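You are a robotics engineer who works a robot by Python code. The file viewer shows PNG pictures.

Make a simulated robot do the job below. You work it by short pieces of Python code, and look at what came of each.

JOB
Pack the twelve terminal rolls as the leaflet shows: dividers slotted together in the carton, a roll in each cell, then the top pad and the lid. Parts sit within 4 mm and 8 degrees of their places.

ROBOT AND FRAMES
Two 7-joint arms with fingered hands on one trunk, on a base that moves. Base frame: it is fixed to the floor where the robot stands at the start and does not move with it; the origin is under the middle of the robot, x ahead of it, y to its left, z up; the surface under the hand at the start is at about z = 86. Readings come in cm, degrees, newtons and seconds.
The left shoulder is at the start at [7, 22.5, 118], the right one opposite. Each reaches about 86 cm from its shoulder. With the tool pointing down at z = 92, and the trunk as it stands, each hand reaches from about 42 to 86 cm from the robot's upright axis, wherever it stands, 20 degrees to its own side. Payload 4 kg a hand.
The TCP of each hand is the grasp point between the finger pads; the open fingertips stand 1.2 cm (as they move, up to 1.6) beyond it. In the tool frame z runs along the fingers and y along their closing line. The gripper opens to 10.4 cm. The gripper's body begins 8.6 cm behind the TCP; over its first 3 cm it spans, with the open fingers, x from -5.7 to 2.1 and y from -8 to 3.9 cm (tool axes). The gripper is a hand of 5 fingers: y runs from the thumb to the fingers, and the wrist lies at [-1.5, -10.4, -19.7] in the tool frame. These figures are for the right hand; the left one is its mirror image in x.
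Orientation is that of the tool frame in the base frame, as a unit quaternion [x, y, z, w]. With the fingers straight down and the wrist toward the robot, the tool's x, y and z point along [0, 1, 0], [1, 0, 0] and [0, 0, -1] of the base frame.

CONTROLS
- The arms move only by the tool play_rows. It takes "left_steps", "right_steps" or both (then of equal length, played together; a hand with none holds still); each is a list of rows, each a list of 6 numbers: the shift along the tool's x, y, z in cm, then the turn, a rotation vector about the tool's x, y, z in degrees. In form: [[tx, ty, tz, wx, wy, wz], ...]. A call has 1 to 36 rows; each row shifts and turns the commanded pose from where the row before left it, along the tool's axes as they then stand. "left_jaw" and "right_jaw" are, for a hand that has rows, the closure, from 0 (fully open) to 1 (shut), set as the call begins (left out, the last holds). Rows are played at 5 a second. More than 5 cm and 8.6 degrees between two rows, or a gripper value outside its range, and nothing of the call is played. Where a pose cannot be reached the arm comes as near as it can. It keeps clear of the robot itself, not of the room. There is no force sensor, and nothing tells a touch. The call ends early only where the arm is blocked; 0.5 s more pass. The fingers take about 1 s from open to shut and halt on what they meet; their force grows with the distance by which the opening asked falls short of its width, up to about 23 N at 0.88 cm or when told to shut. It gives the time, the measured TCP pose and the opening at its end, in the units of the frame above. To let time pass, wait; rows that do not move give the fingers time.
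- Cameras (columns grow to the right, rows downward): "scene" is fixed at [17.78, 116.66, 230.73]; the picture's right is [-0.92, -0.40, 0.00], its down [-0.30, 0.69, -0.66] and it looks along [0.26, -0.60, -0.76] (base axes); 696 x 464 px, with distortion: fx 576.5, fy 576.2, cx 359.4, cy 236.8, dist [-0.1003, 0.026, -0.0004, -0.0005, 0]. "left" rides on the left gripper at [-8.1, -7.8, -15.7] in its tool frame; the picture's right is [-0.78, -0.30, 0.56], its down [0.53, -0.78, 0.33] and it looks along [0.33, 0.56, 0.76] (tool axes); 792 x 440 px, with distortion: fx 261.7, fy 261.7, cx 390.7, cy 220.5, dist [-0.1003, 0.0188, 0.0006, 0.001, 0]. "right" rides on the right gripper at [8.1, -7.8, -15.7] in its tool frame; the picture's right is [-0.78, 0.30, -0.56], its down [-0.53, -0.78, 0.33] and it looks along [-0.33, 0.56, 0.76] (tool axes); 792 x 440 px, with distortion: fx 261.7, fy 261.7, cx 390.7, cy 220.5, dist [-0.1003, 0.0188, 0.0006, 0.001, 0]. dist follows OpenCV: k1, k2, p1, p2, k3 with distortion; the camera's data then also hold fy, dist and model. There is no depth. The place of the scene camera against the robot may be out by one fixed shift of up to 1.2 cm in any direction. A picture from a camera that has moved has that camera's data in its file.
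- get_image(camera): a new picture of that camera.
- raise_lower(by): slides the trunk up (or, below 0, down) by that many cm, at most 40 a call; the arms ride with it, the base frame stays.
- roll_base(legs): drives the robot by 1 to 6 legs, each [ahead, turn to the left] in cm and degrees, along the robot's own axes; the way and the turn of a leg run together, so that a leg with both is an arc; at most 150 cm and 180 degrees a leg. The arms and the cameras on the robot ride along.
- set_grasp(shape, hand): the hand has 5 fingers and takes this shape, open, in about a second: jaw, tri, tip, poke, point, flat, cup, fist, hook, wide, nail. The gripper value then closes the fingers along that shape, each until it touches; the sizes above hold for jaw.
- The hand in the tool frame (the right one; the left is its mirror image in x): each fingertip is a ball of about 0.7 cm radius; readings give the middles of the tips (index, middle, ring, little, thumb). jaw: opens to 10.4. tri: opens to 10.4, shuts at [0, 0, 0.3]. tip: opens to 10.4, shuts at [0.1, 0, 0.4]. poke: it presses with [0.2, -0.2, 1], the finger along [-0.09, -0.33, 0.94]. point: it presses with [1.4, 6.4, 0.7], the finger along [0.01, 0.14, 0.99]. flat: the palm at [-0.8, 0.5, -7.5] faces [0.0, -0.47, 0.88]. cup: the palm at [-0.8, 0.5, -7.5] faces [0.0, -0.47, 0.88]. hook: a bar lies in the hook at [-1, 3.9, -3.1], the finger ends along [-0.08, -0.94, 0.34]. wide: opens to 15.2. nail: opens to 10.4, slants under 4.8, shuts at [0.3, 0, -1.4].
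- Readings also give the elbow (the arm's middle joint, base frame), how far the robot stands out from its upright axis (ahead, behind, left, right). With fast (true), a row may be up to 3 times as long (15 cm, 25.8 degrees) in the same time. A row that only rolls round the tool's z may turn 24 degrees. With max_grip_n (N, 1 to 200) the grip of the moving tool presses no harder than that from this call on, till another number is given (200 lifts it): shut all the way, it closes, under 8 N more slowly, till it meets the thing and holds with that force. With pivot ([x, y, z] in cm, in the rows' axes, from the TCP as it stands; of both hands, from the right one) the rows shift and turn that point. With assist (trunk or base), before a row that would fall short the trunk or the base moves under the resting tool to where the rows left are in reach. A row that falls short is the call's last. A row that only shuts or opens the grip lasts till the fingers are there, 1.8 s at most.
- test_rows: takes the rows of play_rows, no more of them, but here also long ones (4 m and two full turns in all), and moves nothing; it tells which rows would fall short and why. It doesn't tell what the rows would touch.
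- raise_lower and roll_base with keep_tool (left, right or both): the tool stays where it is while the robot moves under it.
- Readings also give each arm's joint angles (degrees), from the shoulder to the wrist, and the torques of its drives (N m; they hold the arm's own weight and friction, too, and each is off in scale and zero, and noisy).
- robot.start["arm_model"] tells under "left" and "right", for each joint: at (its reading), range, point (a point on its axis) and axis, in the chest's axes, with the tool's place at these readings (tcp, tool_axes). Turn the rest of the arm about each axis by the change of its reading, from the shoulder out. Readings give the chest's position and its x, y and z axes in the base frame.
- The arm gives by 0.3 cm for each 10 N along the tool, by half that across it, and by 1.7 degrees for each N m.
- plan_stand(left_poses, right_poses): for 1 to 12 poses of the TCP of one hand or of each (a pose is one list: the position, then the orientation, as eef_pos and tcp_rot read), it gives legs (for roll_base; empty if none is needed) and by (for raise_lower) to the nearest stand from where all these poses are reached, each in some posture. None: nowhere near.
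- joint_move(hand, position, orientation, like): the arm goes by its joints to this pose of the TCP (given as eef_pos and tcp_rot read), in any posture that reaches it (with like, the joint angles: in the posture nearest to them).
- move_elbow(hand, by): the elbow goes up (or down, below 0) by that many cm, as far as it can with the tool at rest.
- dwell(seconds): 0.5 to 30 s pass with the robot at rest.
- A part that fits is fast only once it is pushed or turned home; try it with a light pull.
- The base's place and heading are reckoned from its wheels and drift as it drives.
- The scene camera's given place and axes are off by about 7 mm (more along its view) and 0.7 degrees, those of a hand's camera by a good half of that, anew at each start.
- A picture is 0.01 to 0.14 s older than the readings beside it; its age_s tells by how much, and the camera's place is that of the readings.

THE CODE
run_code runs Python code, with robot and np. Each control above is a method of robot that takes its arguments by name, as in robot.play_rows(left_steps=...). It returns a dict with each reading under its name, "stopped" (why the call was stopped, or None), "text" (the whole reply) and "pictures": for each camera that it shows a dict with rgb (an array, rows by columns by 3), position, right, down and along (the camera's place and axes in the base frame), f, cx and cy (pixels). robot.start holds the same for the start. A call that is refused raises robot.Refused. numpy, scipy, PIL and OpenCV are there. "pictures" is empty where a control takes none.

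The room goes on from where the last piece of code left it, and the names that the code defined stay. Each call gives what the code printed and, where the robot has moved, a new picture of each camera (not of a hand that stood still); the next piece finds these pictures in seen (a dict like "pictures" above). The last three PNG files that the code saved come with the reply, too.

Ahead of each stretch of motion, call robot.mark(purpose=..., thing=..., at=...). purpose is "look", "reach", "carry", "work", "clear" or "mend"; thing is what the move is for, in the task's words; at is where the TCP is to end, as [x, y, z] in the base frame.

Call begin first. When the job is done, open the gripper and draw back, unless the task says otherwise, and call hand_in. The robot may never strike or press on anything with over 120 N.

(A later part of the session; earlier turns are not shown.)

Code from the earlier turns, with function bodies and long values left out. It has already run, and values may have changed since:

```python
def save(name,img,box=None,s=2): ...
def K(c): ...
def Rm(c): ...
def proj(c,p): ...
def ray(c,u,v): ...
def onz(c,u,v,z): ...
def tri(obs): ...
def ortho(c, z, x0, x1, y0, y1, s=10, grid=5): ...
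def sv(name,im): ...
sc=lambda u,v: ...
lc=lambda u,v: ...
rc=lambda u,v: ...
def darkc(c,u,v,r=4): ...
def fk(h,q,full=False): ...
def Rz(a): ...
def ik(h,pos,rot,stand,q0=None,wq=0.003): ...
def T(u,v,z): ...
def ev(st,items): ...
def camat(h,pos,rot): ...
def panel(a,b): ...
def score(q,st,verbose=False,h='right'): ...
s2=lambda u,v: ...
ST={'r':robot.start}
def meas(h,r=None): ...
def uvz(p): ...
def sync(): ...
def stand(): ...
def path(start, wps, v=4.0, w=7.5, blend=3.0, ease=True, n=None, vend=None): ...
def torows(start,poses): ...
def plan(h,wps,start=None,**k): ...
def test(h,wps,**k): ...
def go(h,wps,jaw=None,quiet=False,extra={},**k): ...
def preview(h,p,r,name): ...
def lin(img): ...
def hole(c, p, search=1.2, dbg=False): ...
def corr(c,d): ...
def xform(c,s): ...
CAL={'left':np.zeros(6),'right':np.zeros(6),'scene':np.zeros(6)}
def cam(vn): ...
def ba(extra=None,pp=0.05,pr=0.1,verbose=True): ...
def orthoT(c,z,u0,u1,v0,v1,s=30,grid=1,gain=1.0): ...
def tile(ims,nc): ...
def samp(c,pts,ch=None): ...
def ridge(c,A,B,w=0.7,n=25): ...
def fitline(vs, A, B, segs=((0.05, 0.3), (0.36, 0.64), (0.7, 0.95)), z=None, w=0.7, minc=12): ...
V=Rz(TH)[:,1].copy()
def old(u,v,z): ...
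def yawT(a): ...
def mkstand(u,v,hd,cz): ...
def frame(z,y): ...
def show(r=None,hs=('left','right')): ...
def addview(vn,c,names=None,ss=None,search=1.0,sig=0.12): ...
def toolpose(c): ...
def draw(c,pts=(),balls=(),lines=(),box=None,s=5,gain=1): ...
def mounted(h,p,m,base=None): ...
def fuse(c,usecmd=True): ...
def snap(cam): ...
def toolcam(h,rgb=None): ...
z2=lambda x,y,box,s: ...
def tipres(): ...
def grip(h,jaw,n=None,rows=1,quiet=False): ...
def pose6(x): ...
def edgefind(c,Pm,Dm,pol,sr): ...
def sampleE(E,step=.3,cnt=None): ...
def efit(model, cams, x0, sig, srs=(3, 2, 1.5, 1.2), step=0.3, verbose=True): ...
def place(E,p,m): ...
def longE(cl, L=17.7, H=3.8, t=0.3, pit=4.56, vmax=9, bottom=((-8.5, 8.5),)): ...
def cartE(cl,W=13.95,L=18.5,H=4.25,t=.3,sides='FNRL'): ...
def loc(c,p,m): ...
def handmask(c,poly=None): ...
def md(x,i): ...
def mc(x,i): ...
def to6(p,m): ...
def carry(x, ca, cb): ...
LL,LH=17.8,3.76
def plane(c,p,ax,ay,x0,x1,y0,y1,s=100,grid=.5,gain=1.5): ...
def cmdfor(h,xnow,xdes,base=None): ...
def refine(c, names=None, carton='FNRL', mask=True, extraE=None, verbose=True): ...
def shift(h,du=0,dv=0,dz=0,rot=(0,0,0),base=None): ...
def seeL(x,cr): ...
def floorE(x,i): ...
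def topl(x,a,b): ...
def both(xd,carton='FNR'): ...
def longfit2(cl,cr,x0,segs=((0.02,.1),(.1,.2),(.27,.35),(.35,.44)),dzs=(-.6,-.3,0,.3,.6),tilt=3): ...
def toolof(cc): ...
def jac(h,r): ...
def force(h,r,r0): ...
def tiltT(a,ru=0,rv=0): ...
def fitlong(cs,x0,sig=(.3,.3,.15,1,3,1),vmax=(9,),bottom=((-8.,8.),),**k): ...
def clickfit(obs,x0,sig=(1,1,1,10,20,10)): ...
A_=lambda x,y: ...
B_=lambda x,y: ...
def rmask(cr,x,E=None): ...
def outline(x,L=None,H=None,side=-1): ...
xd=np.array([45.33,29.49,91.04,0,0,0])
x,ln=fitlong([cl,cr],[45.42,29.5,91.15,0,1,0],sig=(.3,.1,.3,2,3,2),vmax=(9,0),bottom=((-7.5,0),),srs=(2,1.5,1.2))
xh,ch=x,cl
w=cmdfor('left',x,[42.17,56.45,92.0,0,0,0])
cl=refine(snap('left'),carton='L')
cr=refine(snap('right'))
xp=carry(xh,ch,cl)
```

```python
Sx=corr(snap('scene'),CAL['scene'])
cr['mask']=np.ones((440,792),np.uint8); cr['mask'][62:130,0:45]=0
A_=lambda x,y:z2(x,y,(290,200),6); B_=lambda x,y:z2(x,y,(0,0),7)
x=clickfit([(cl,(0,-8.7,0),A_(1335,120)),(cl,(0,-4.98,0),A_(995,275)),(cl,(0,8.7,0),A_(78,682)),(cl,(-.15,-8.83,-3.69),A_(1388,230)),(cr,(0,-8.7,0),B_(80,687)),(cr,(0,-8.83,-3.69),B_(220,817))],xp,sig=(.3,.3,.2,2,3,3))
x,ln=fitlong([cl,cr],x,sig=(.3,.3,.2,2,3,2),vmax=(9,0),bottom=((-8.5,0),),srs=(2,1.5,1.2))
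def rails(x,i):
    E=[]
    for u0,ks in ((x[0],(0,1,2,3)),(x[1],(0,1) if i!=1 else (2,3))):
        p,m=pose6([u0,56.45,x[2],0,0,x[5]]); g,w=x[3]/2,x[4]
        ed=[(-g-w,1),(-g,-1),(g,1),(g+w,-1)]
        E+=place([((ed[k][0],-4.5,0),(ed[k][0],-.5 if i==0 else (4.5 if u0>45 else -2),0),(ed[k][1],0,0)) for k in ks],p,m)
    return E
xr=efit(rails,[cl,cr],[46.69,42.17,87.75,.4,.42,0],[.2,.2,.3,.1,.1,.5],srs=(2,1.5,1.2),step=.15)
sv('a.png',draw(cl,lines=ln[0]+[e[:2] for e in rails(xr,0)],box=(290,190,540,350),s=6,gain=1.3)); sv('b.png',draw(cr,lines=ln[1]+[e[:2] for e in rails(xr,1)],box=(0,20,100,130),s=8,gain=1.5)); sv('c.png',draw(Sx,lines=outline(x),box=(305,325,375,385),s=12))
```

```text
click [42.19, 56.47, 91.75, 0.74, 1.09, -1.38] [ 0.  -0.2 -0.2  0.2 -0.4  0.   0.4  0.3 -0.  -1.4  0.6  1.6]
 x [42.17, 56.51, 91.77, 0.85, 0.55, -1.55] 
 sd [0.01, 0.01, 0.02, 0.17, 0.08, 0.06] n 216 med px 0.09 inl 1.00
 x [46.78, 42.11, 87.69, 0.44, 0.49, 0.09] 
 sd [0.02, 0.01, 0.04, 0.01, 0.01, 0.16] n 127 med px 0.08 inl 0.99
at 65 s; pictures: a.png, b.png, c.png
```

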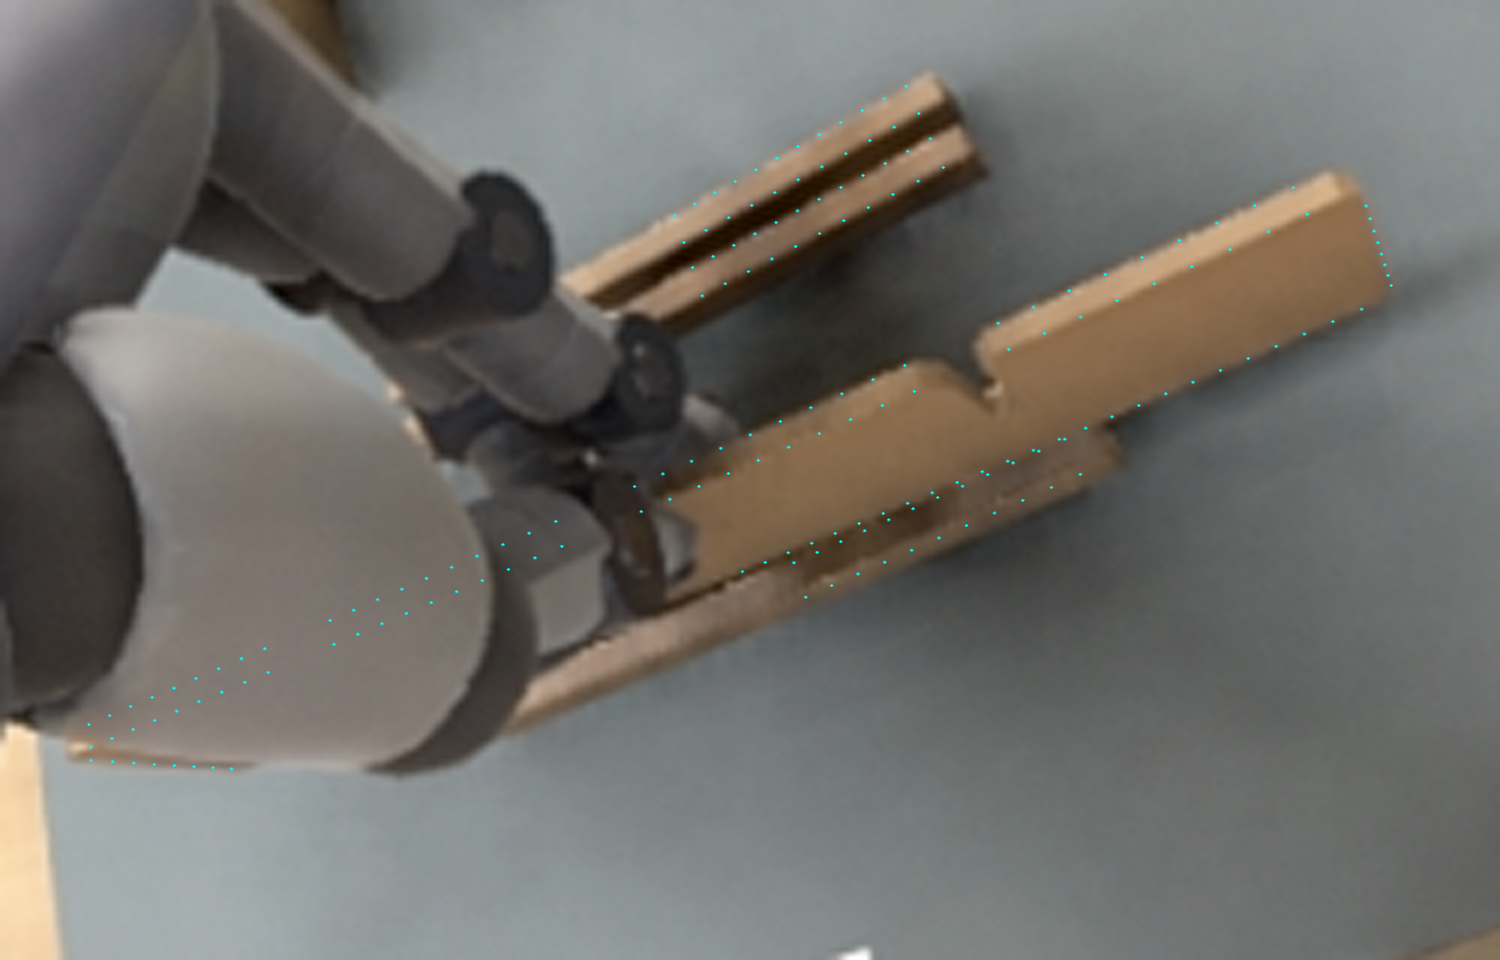

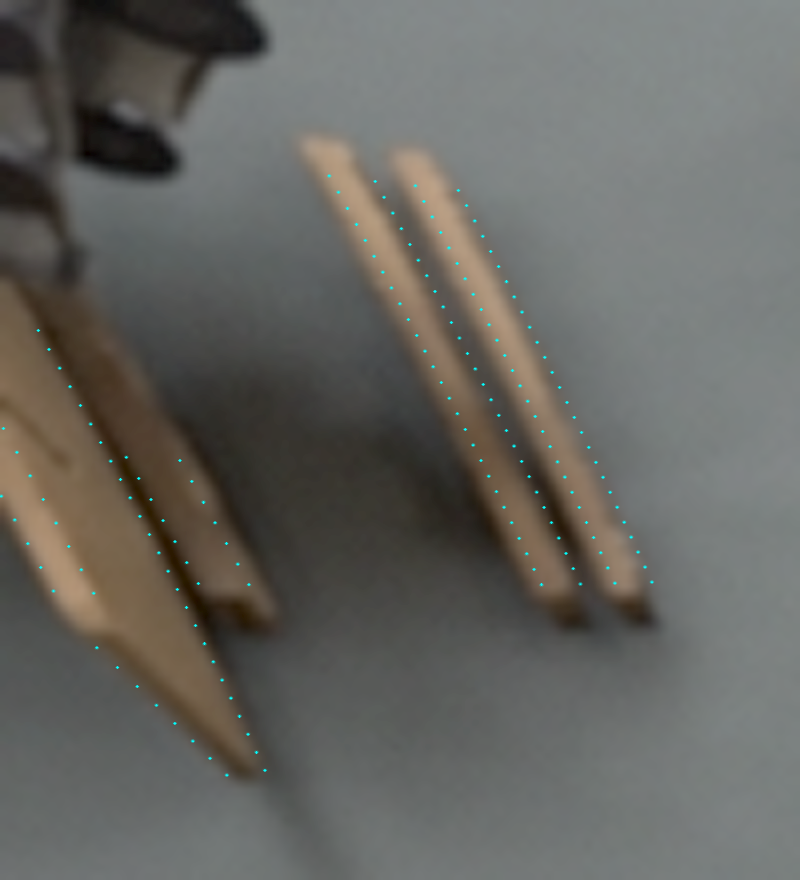

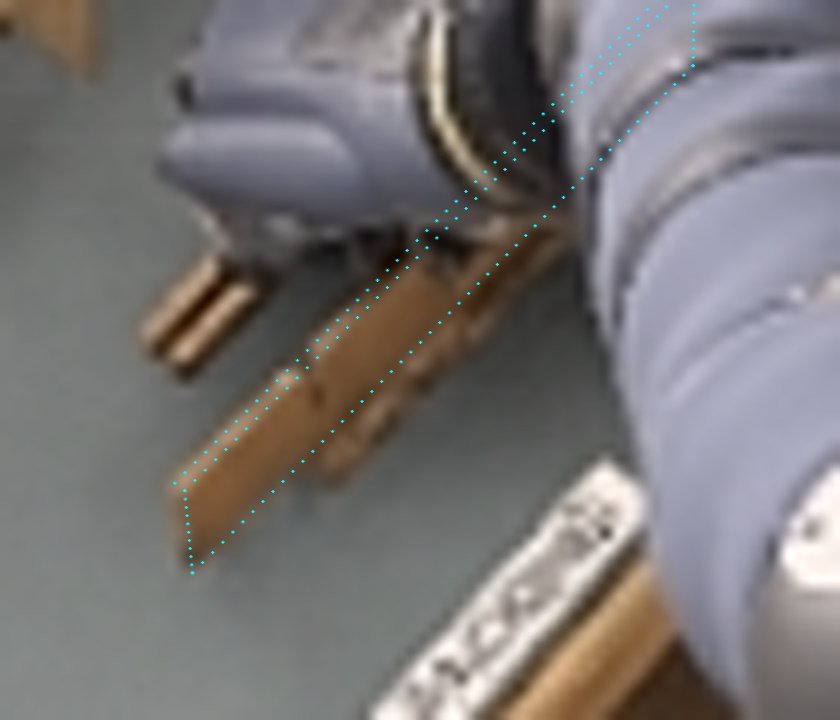

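```python
xn=x.copy()
w1=cmdfor('left',xn,[42.16,56.48,91.65,0.1,0,0]); w2=cmdfor('left',xn,[42.16,56.48,90.8,0.1,0,0])
go('left',[w1,w2],v=.3,w=.6,blend=0)
def hold(xd):
    cl=refine(snap('left'),carton='L',verbose=False); cr=refine(snap('right'),verbose=False)
    cr['mask']=np.ones((440,792),np.uint8); cr['mask'][62:130,0:45]=0
    x,ln=fitlong([cl,cr],xd,sig=(.3,.3,.3,2,3,2),vmax=(9,0),bottom=((-8.5,-5.3),),srs=(2.5,2,1.5,1.2)); print('tool',uvz(toolof(cl)[0]),ST['r']['left_joint torques'])
    sv('a.png',draw(cl,lines=ln[0],box=(290,190,540,350),s=6,gain=1.3)); sv('b.png',draw(cr,lines=ln[1],box=(0,20,100,130),s=8,gain=1.5)); return x,cl,cr
x,cl,cr=hold([42.16,56.48,90.8,0,0,0])
```

```text
t 66.2 stopped None base [9.15, 16.99, -15.0] chest [9.1, 17.11, 133.23]
  left uvz [42.81 56.7  90.65] err [0.11 0.25 0.62] [ 0.25 -0.14 -0.11] w 0.01 q [ 14.  86. -60. 121.  15. -36.  82.] elb [ 14.  74. 130.]
   tips [[-1.02, -0.04, 0.42], [0.88, 0.25, 0.25], [2.48, -0.49, -6.54], [3.69, -0.58, -7.12], [0.03, -0.58, 0.23]]
 x [42.34, 56.52, 91.22, 0.33, 1.15, -1.61] 
 sd [0.02, 0.01, 0.04, 0.28, 0.09, 0.13] n 150 med px 0.06 inl 0.95
tool [42.72 56.54 90.82] [1.06, 7.8, -0.05, -0.27, 0.36, -0.38, -0.22]
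at 66 s; pictures: scene, a.png, b.png
```

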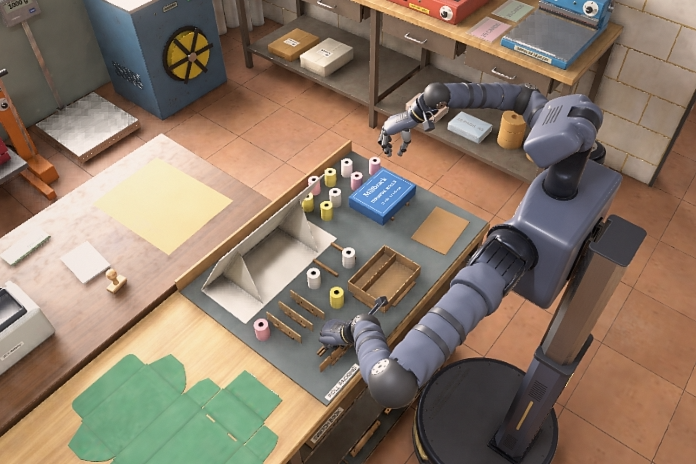

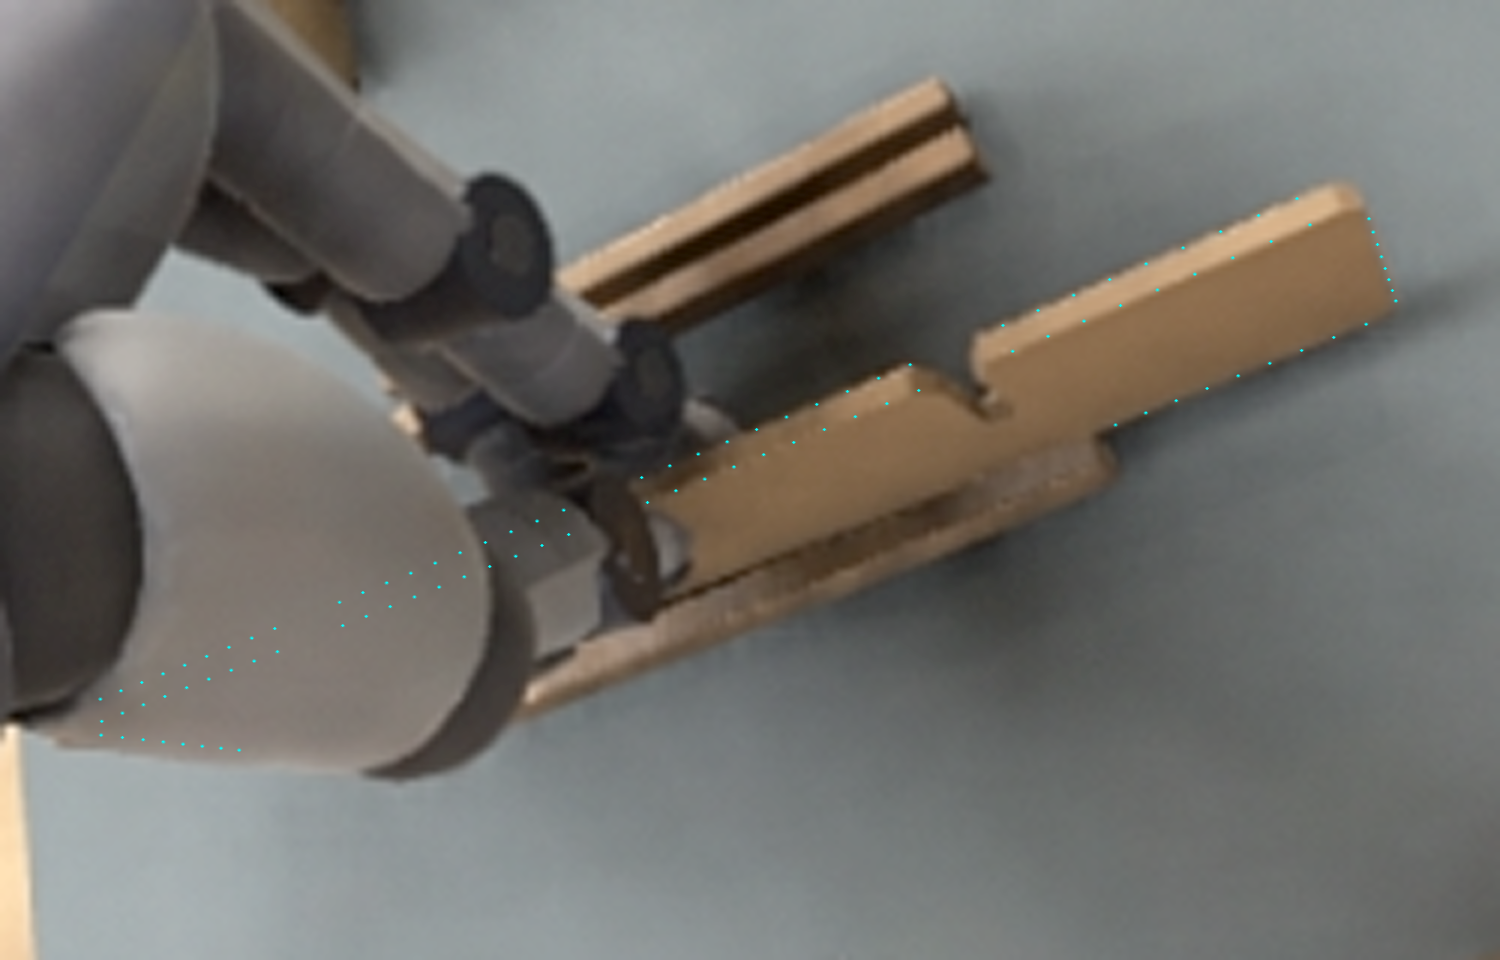

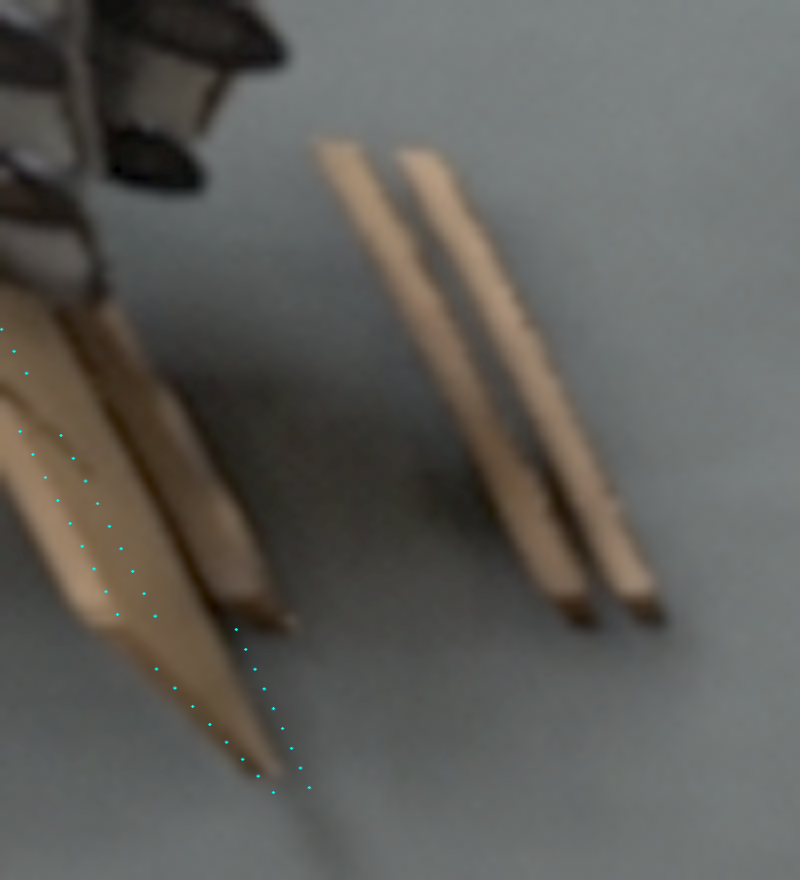

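```python
go('left',[shift('left',0,0,1.45)],v=.6)
def hold(xd,starts=((0,0,0),),bottom=((-8.5,-5.3),)):
    cl=refine(snap('left'),carton='L',verbose=False); cr=refine(snap('right'),verbose=False)
    cr['mask']=np.ones((440,792),np.uint8); cr['mask'][62:130,0:45]=0
    x,ln=multifit([cl,cr],xd,vmax=(9,0),bottom=bottom); print('tool',uvz(toolof(cl)[0]),ST['r']['left_joint torques'])
    sv('a.png',draw(cl,lines=ln[0],box=(290,190,540,350),s=6,gain=1.3)); sv('b.png',draw(cr,lines=ln[1],box=(0,20,100,130),s=8,gain=1.5)); return x,cl,cr
def escore(E,c):
    Pm,Dm,Pl,cn=sampleE(E,.15); q,n,ok,mg=edgefind(c,Pm,Dm,Pl,1.0); return np.sum(np.sqrt(mg)*ok*(np.abs(((proj(c,Pm)-q)*n).sum(1))<.5))
def multifit(cs,x0,vmax,bottom,n=14,spread=(.2,.05,.35,1,1.5,1),sig=(.4,.3,.4,2,3,2)):
    rg_=np.random.default_rng(1); best=None
    for k in range(n):
        xs=np.array(x0,float)+(rg_.normal(size=6)*spread if k else 0)
        x,ln=fitlong(cs,xs,sig=sig,vmax=vmax,bottom=bottom,srs=(3,2,1.2),verbose=False); p,m=pose6(x)
        s=sum(escore(place(longE(loc(c,p,m),LL,LH,.31,vmax=vmax[min(i,len(vmax)-1)],bottom=bottom),p,m),c) for i,c in enumerate(cs))
        if best is None or s>best[0]: best=(s,x,ln)
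    print(' fit',best[1].round(2).tolist(),'score',round(best[0])); return best[1],best[2]
x,cl,cr=hold([42.2,56.5,92.4,0,0,-1],bottom=((-8.5,0),))
xr=efit(rails,[cl],[46.69,42.17,87.96,.44,.49,0],[.2,.2,.01,.02,.02,.5],srs=(2,1.5,1.2),step=.15)
xr=efit(rails,[cl,cr],[46.69,42.17,87.96,.44,.49,0],[.2,.2,.2,.02,.02,.5],srs=(2,1.5,1.2),step=.15)
```

```text
t 67.4 stopped None base [9.15, 16.99, -15.0] chest [9.25, 17.05, 133.07]
  left uvz [42.78 56.57 91.38] err [ 0.07  0.12 -0.1 ] [0.29 0.12 0.2 ] w 0.01 q [ 14.  88. -60. 122.  16. -37.  82.] elb [ 14.  74. 130.]
   tips [[-1.02, -0.04, 0.42], [0.89, 0.2, 0.46], [2.48, -0.49, -6.54], [3.69, -0.58, -7.12], [0.05, -0.49, 0.21]]
 fit [42.08, 56.48, 92.18, 0.91, -0.4, -1.9] score 1121
tool [42.64 56.48 91.44] [5.57, 11.16, 4.91, 1.88, -0.33, -0.08, -0.06]
 x [46.65, 42.09, 87.96, 0.43, 0.49, 0.07] 
 sd [0.01, 0.01, 0.01, 0.01, 0.01, 0.16] n 137 med px 0.08 inl 1.00
 x [46.67, 42.11, 87.91, 0.44, 0.49, 0.06] 
 sd [0.02, 0.01, 0.03, 0.01, 0.01, 0.15] n 154 med px 0.08 inl 1.00
at 67 s; pictures: scene, left, a.png, b.png
```

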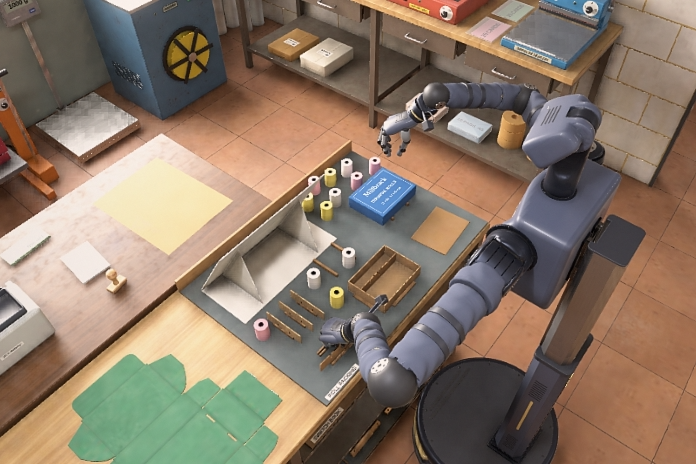

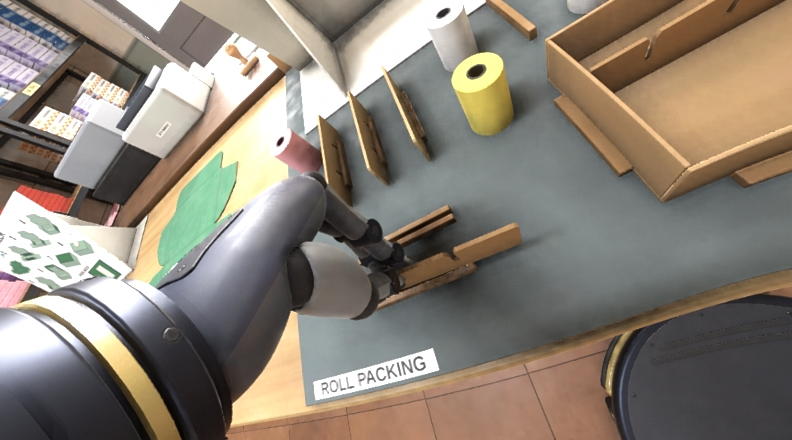

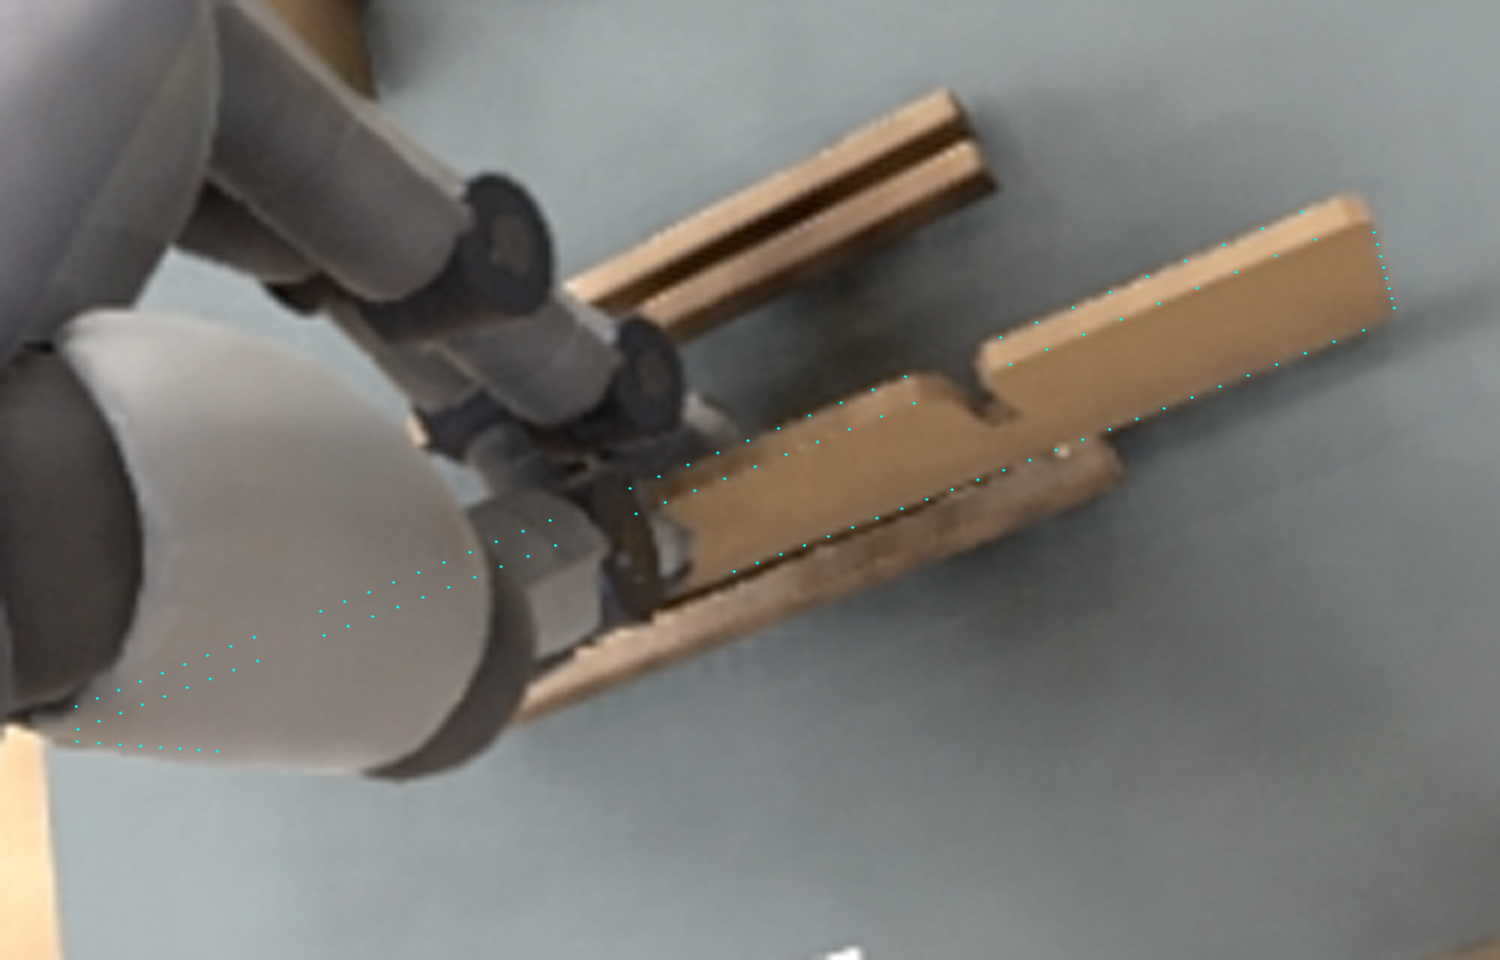

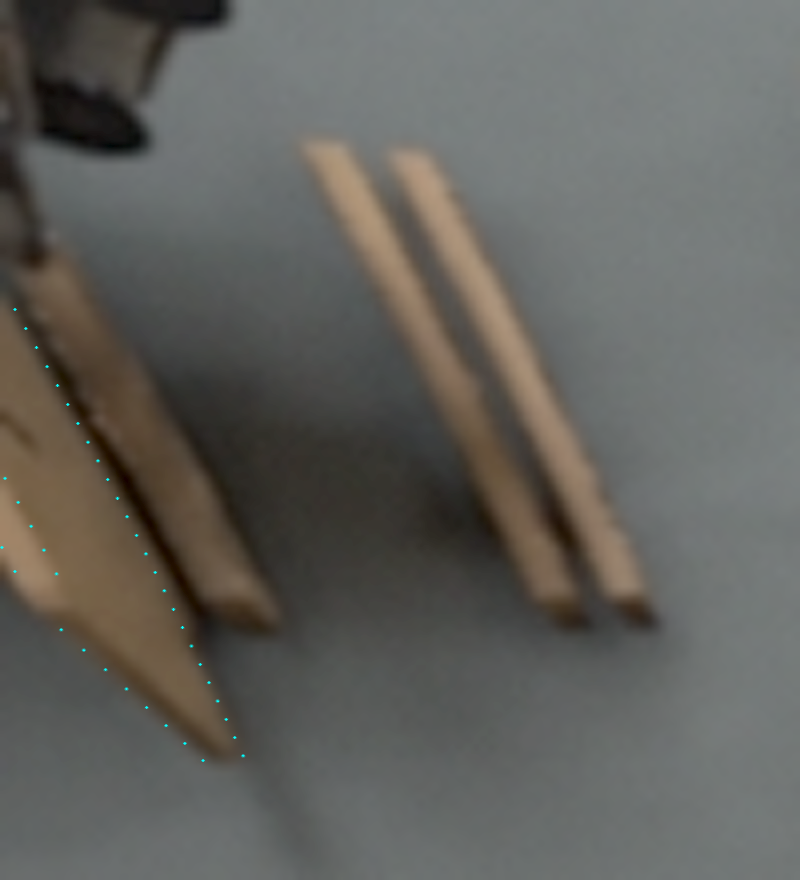

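```python
go('left',[cmdfor('left',x,[42.11,56.48,92.05,0.2,-.2,0.05])],v=.3,w=.7)
x,cl,cr=hold([42.11,56.48,92.05,0.2,0,0],bottom=((-8.5,0),))
xr=efit(rails,[cl,cr],[46.69,42.17,87.96,.44,.49,0],[.2,.2,.02,.02,.02,.5],srs=(2,1.5,1.2),step=.15)
```

```text
t 68.4 stopped None base [9.15, 16.99, -15.0] chest [9.26, 17.06, 133.08]
  left uvz [42.6  56.67 91.27] err [-0.13  0.2  -0.07] [ 0.2  -0.01 -0.19] w 0.01 q [ 14.  88. -60. 122.  16. -37.  84.] elb [ 14.  74. 130.]
   tips [[-1.02, -0.04, 0.42], [0.89, 0.2, 0.46], [2.48, -0.49, -6.54], [3.69, -0.58, -7.12], [0.05, -0.49, 0.21]]
 fit [42.09, 56.54, 92.12, 0.22, -0.25, 0.09] score 1353
tool [42.69 56.55 91.35] [4.63, 11.16, 4.63, 1.87, -0.43, -0.02, 0.0]
 x [46.68, 42.14, 87.87, 0.44, 0.49, 0.03] 
 sd [0.02, 0.01, 0.03, 0.01, 0.01, 0.15] n 160 med px 0.10 inl 0.93
at 68 s; pictures: scene, a.png, b.png
```

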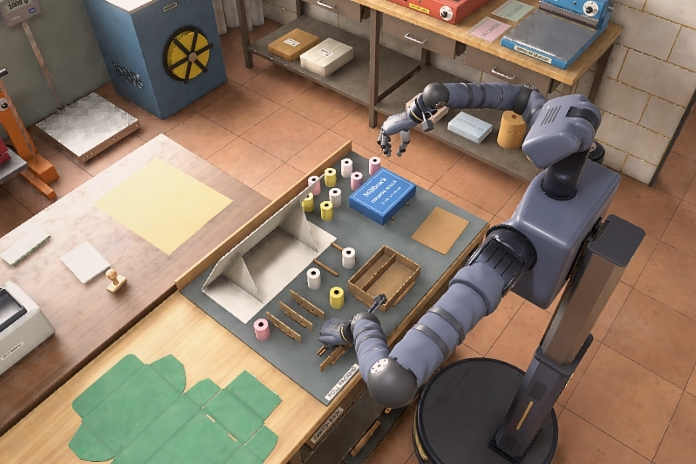

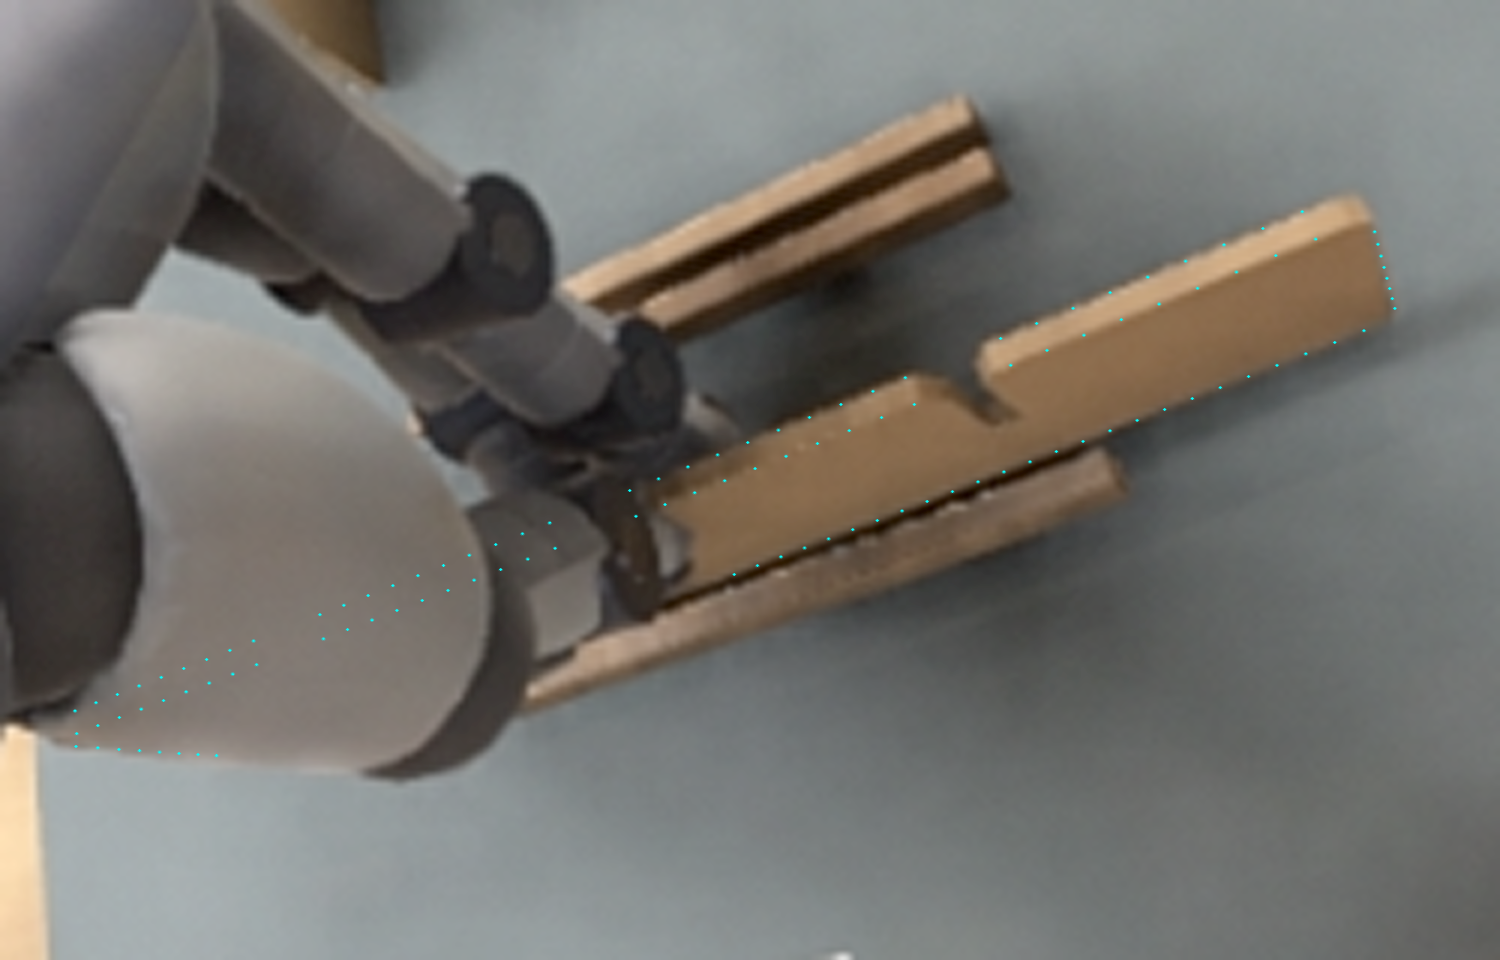

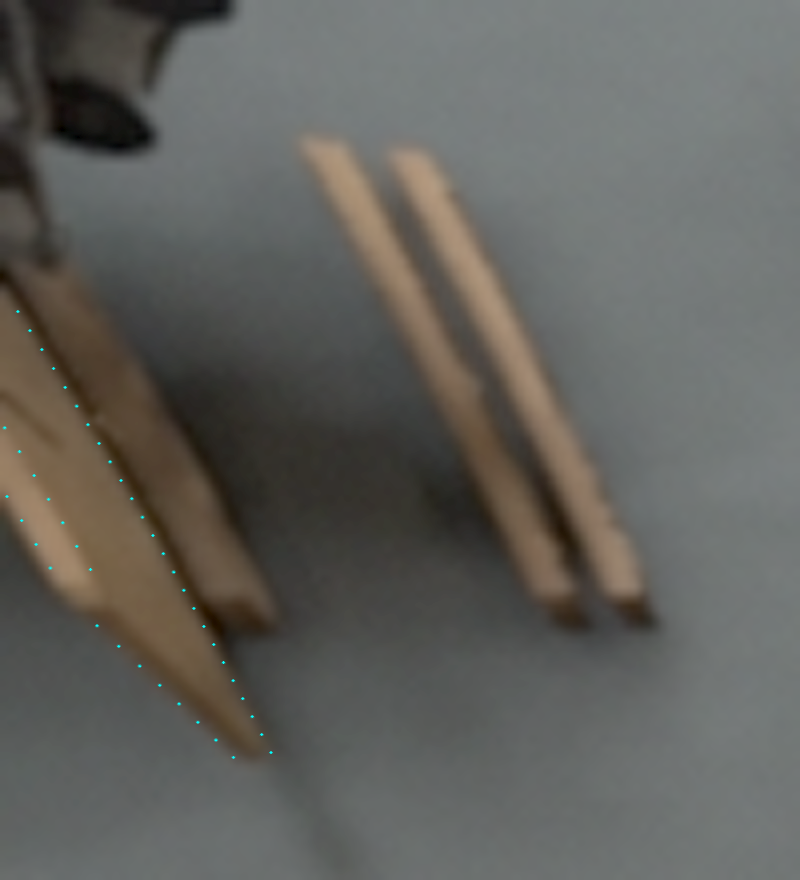

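```python
go('left',[shift('left',.02,0,-1.35)],v=.4)
x,cl,cr=hold([42.12,56.5,90.8,0.2,0,0])
```

```text
t 69.7 stopped None base [9.15, 16.99, -15.0] chest [9.25, 17.06, 133.08]
  left uvz [42.84 56.62 89.89] err [ 0.09  0.15 -0.1 ] [ 0.2  -0.01 -0.19] w 0.01 q [ 13.  86. -60. 120.  14. -37.  84.] elb [ 14.  74. 130.]
   tips [[-1.02, -0.04, 0.42], [0.89, 0.2, 0.46], [2.48, -0.49, -6.54], [3.69, -0.58, -7.12], [0.05, -0.49, 0.21]]
 fit [42.13, 56.5, 90.91, 0.79, -0.57, 0.2] score 1006
tool [42.75 56.53 90.02] [4.83, 10.36, 4.73, 1.73, -0.44, -0.11, -0.04]
at 70 s; pictures: scene, left, a.png, b.png
```

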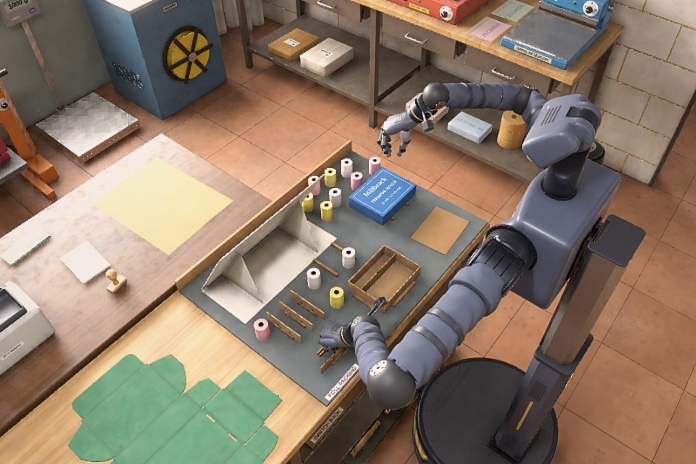

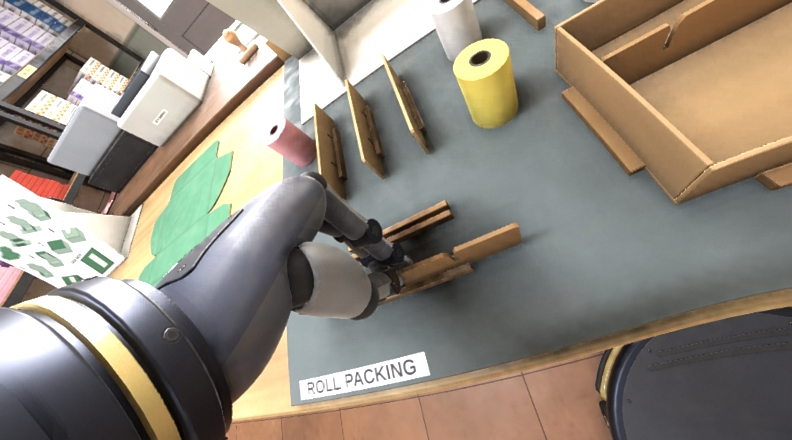

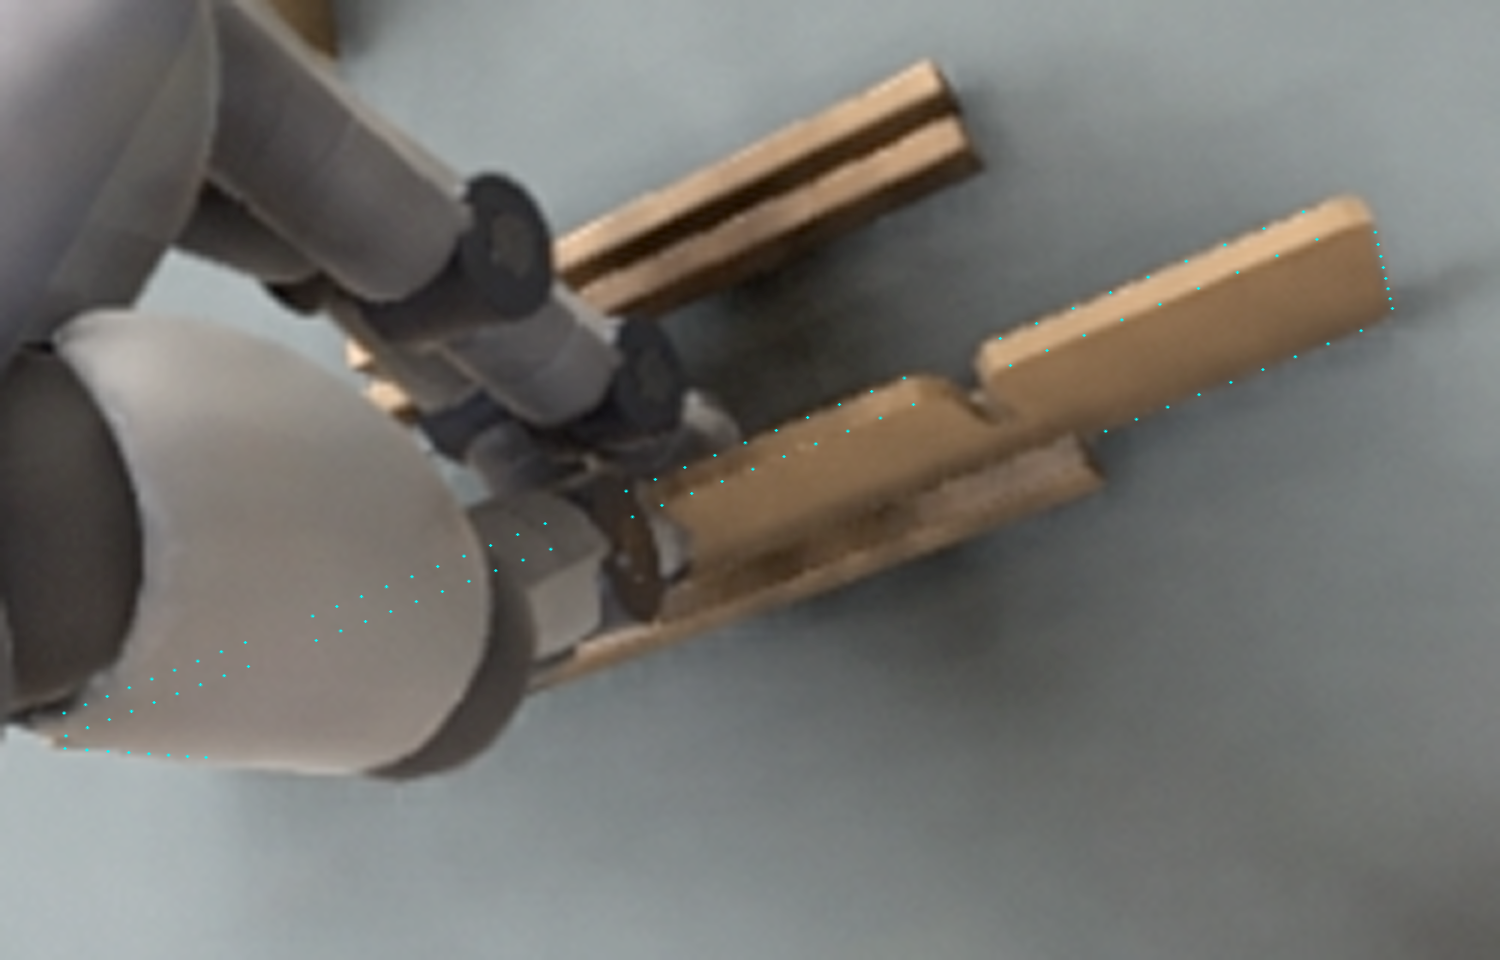

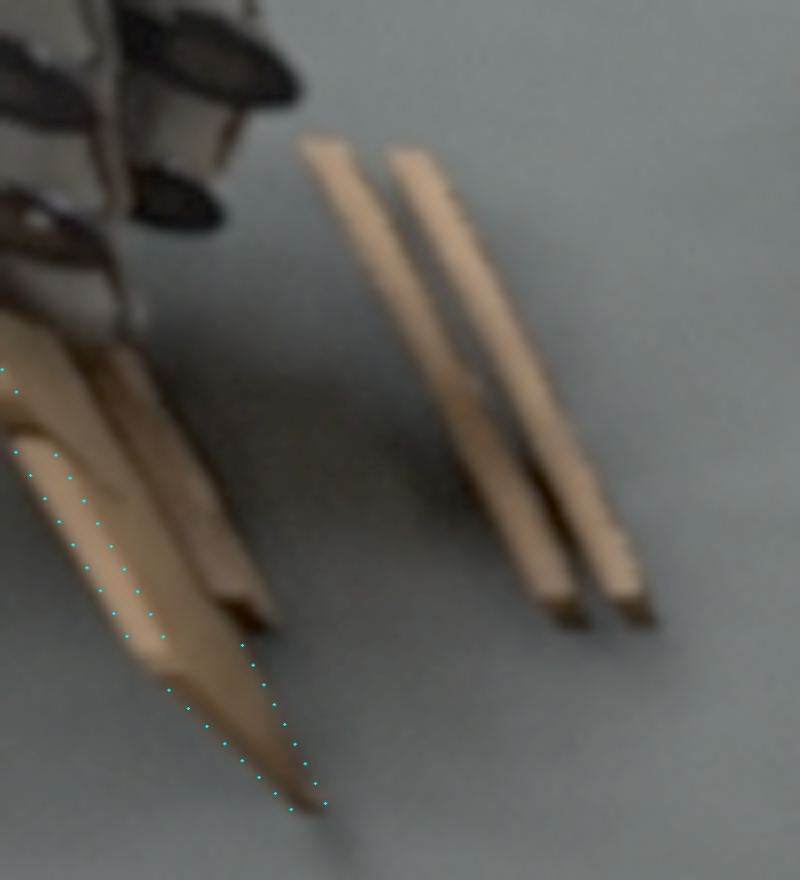

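```python
go('left',[shift('left',0,0,-.15)],n=1,quiet=True)
grip('left',0.76,200,rows=4)
cl=refine(snap('left'),carton='L',verbose=False); cr=refine(snap('right'),verbose=False); xd=[42.14,56.5,90.72,0,0,0]; print(ST['r']['left_joint torques'])
sv('a.png',draw(cl,lines=outline(xd),box=(290,190,540,350),s=6,gain=1.3)); sv('b.png',draw(cr,lines=outline(xd,side=1),box=(0,20,100,130),s=8,gain=1.5))
```

```text
t 72.2 stopped None base [9.13, 16.99, -14.9] chest [9.26, 17.08, 133.08]
  left uvz [42.9  56.63 89.8 ] err [ 0.16  0.17 -0.04] [ 0.11  0.06 -0.03] w 2.96 q [ 13.  85. -60. 120.  14. -37.  84.] elb [ 14.  74. 129.]
   tips [[-0.93, 1.89, 0.45], [0.93, 2.03, 0.37], [2.5, -0.64, -5.56], [3.59, -0.83, -6.23], [-0.04, -2.63, 0.3]]
[5.05, 10.79, 4.82, 1.7, -0.3, 0.0, -0.08]
at 72 s; pictures: scene, left, a.png, b.png
```

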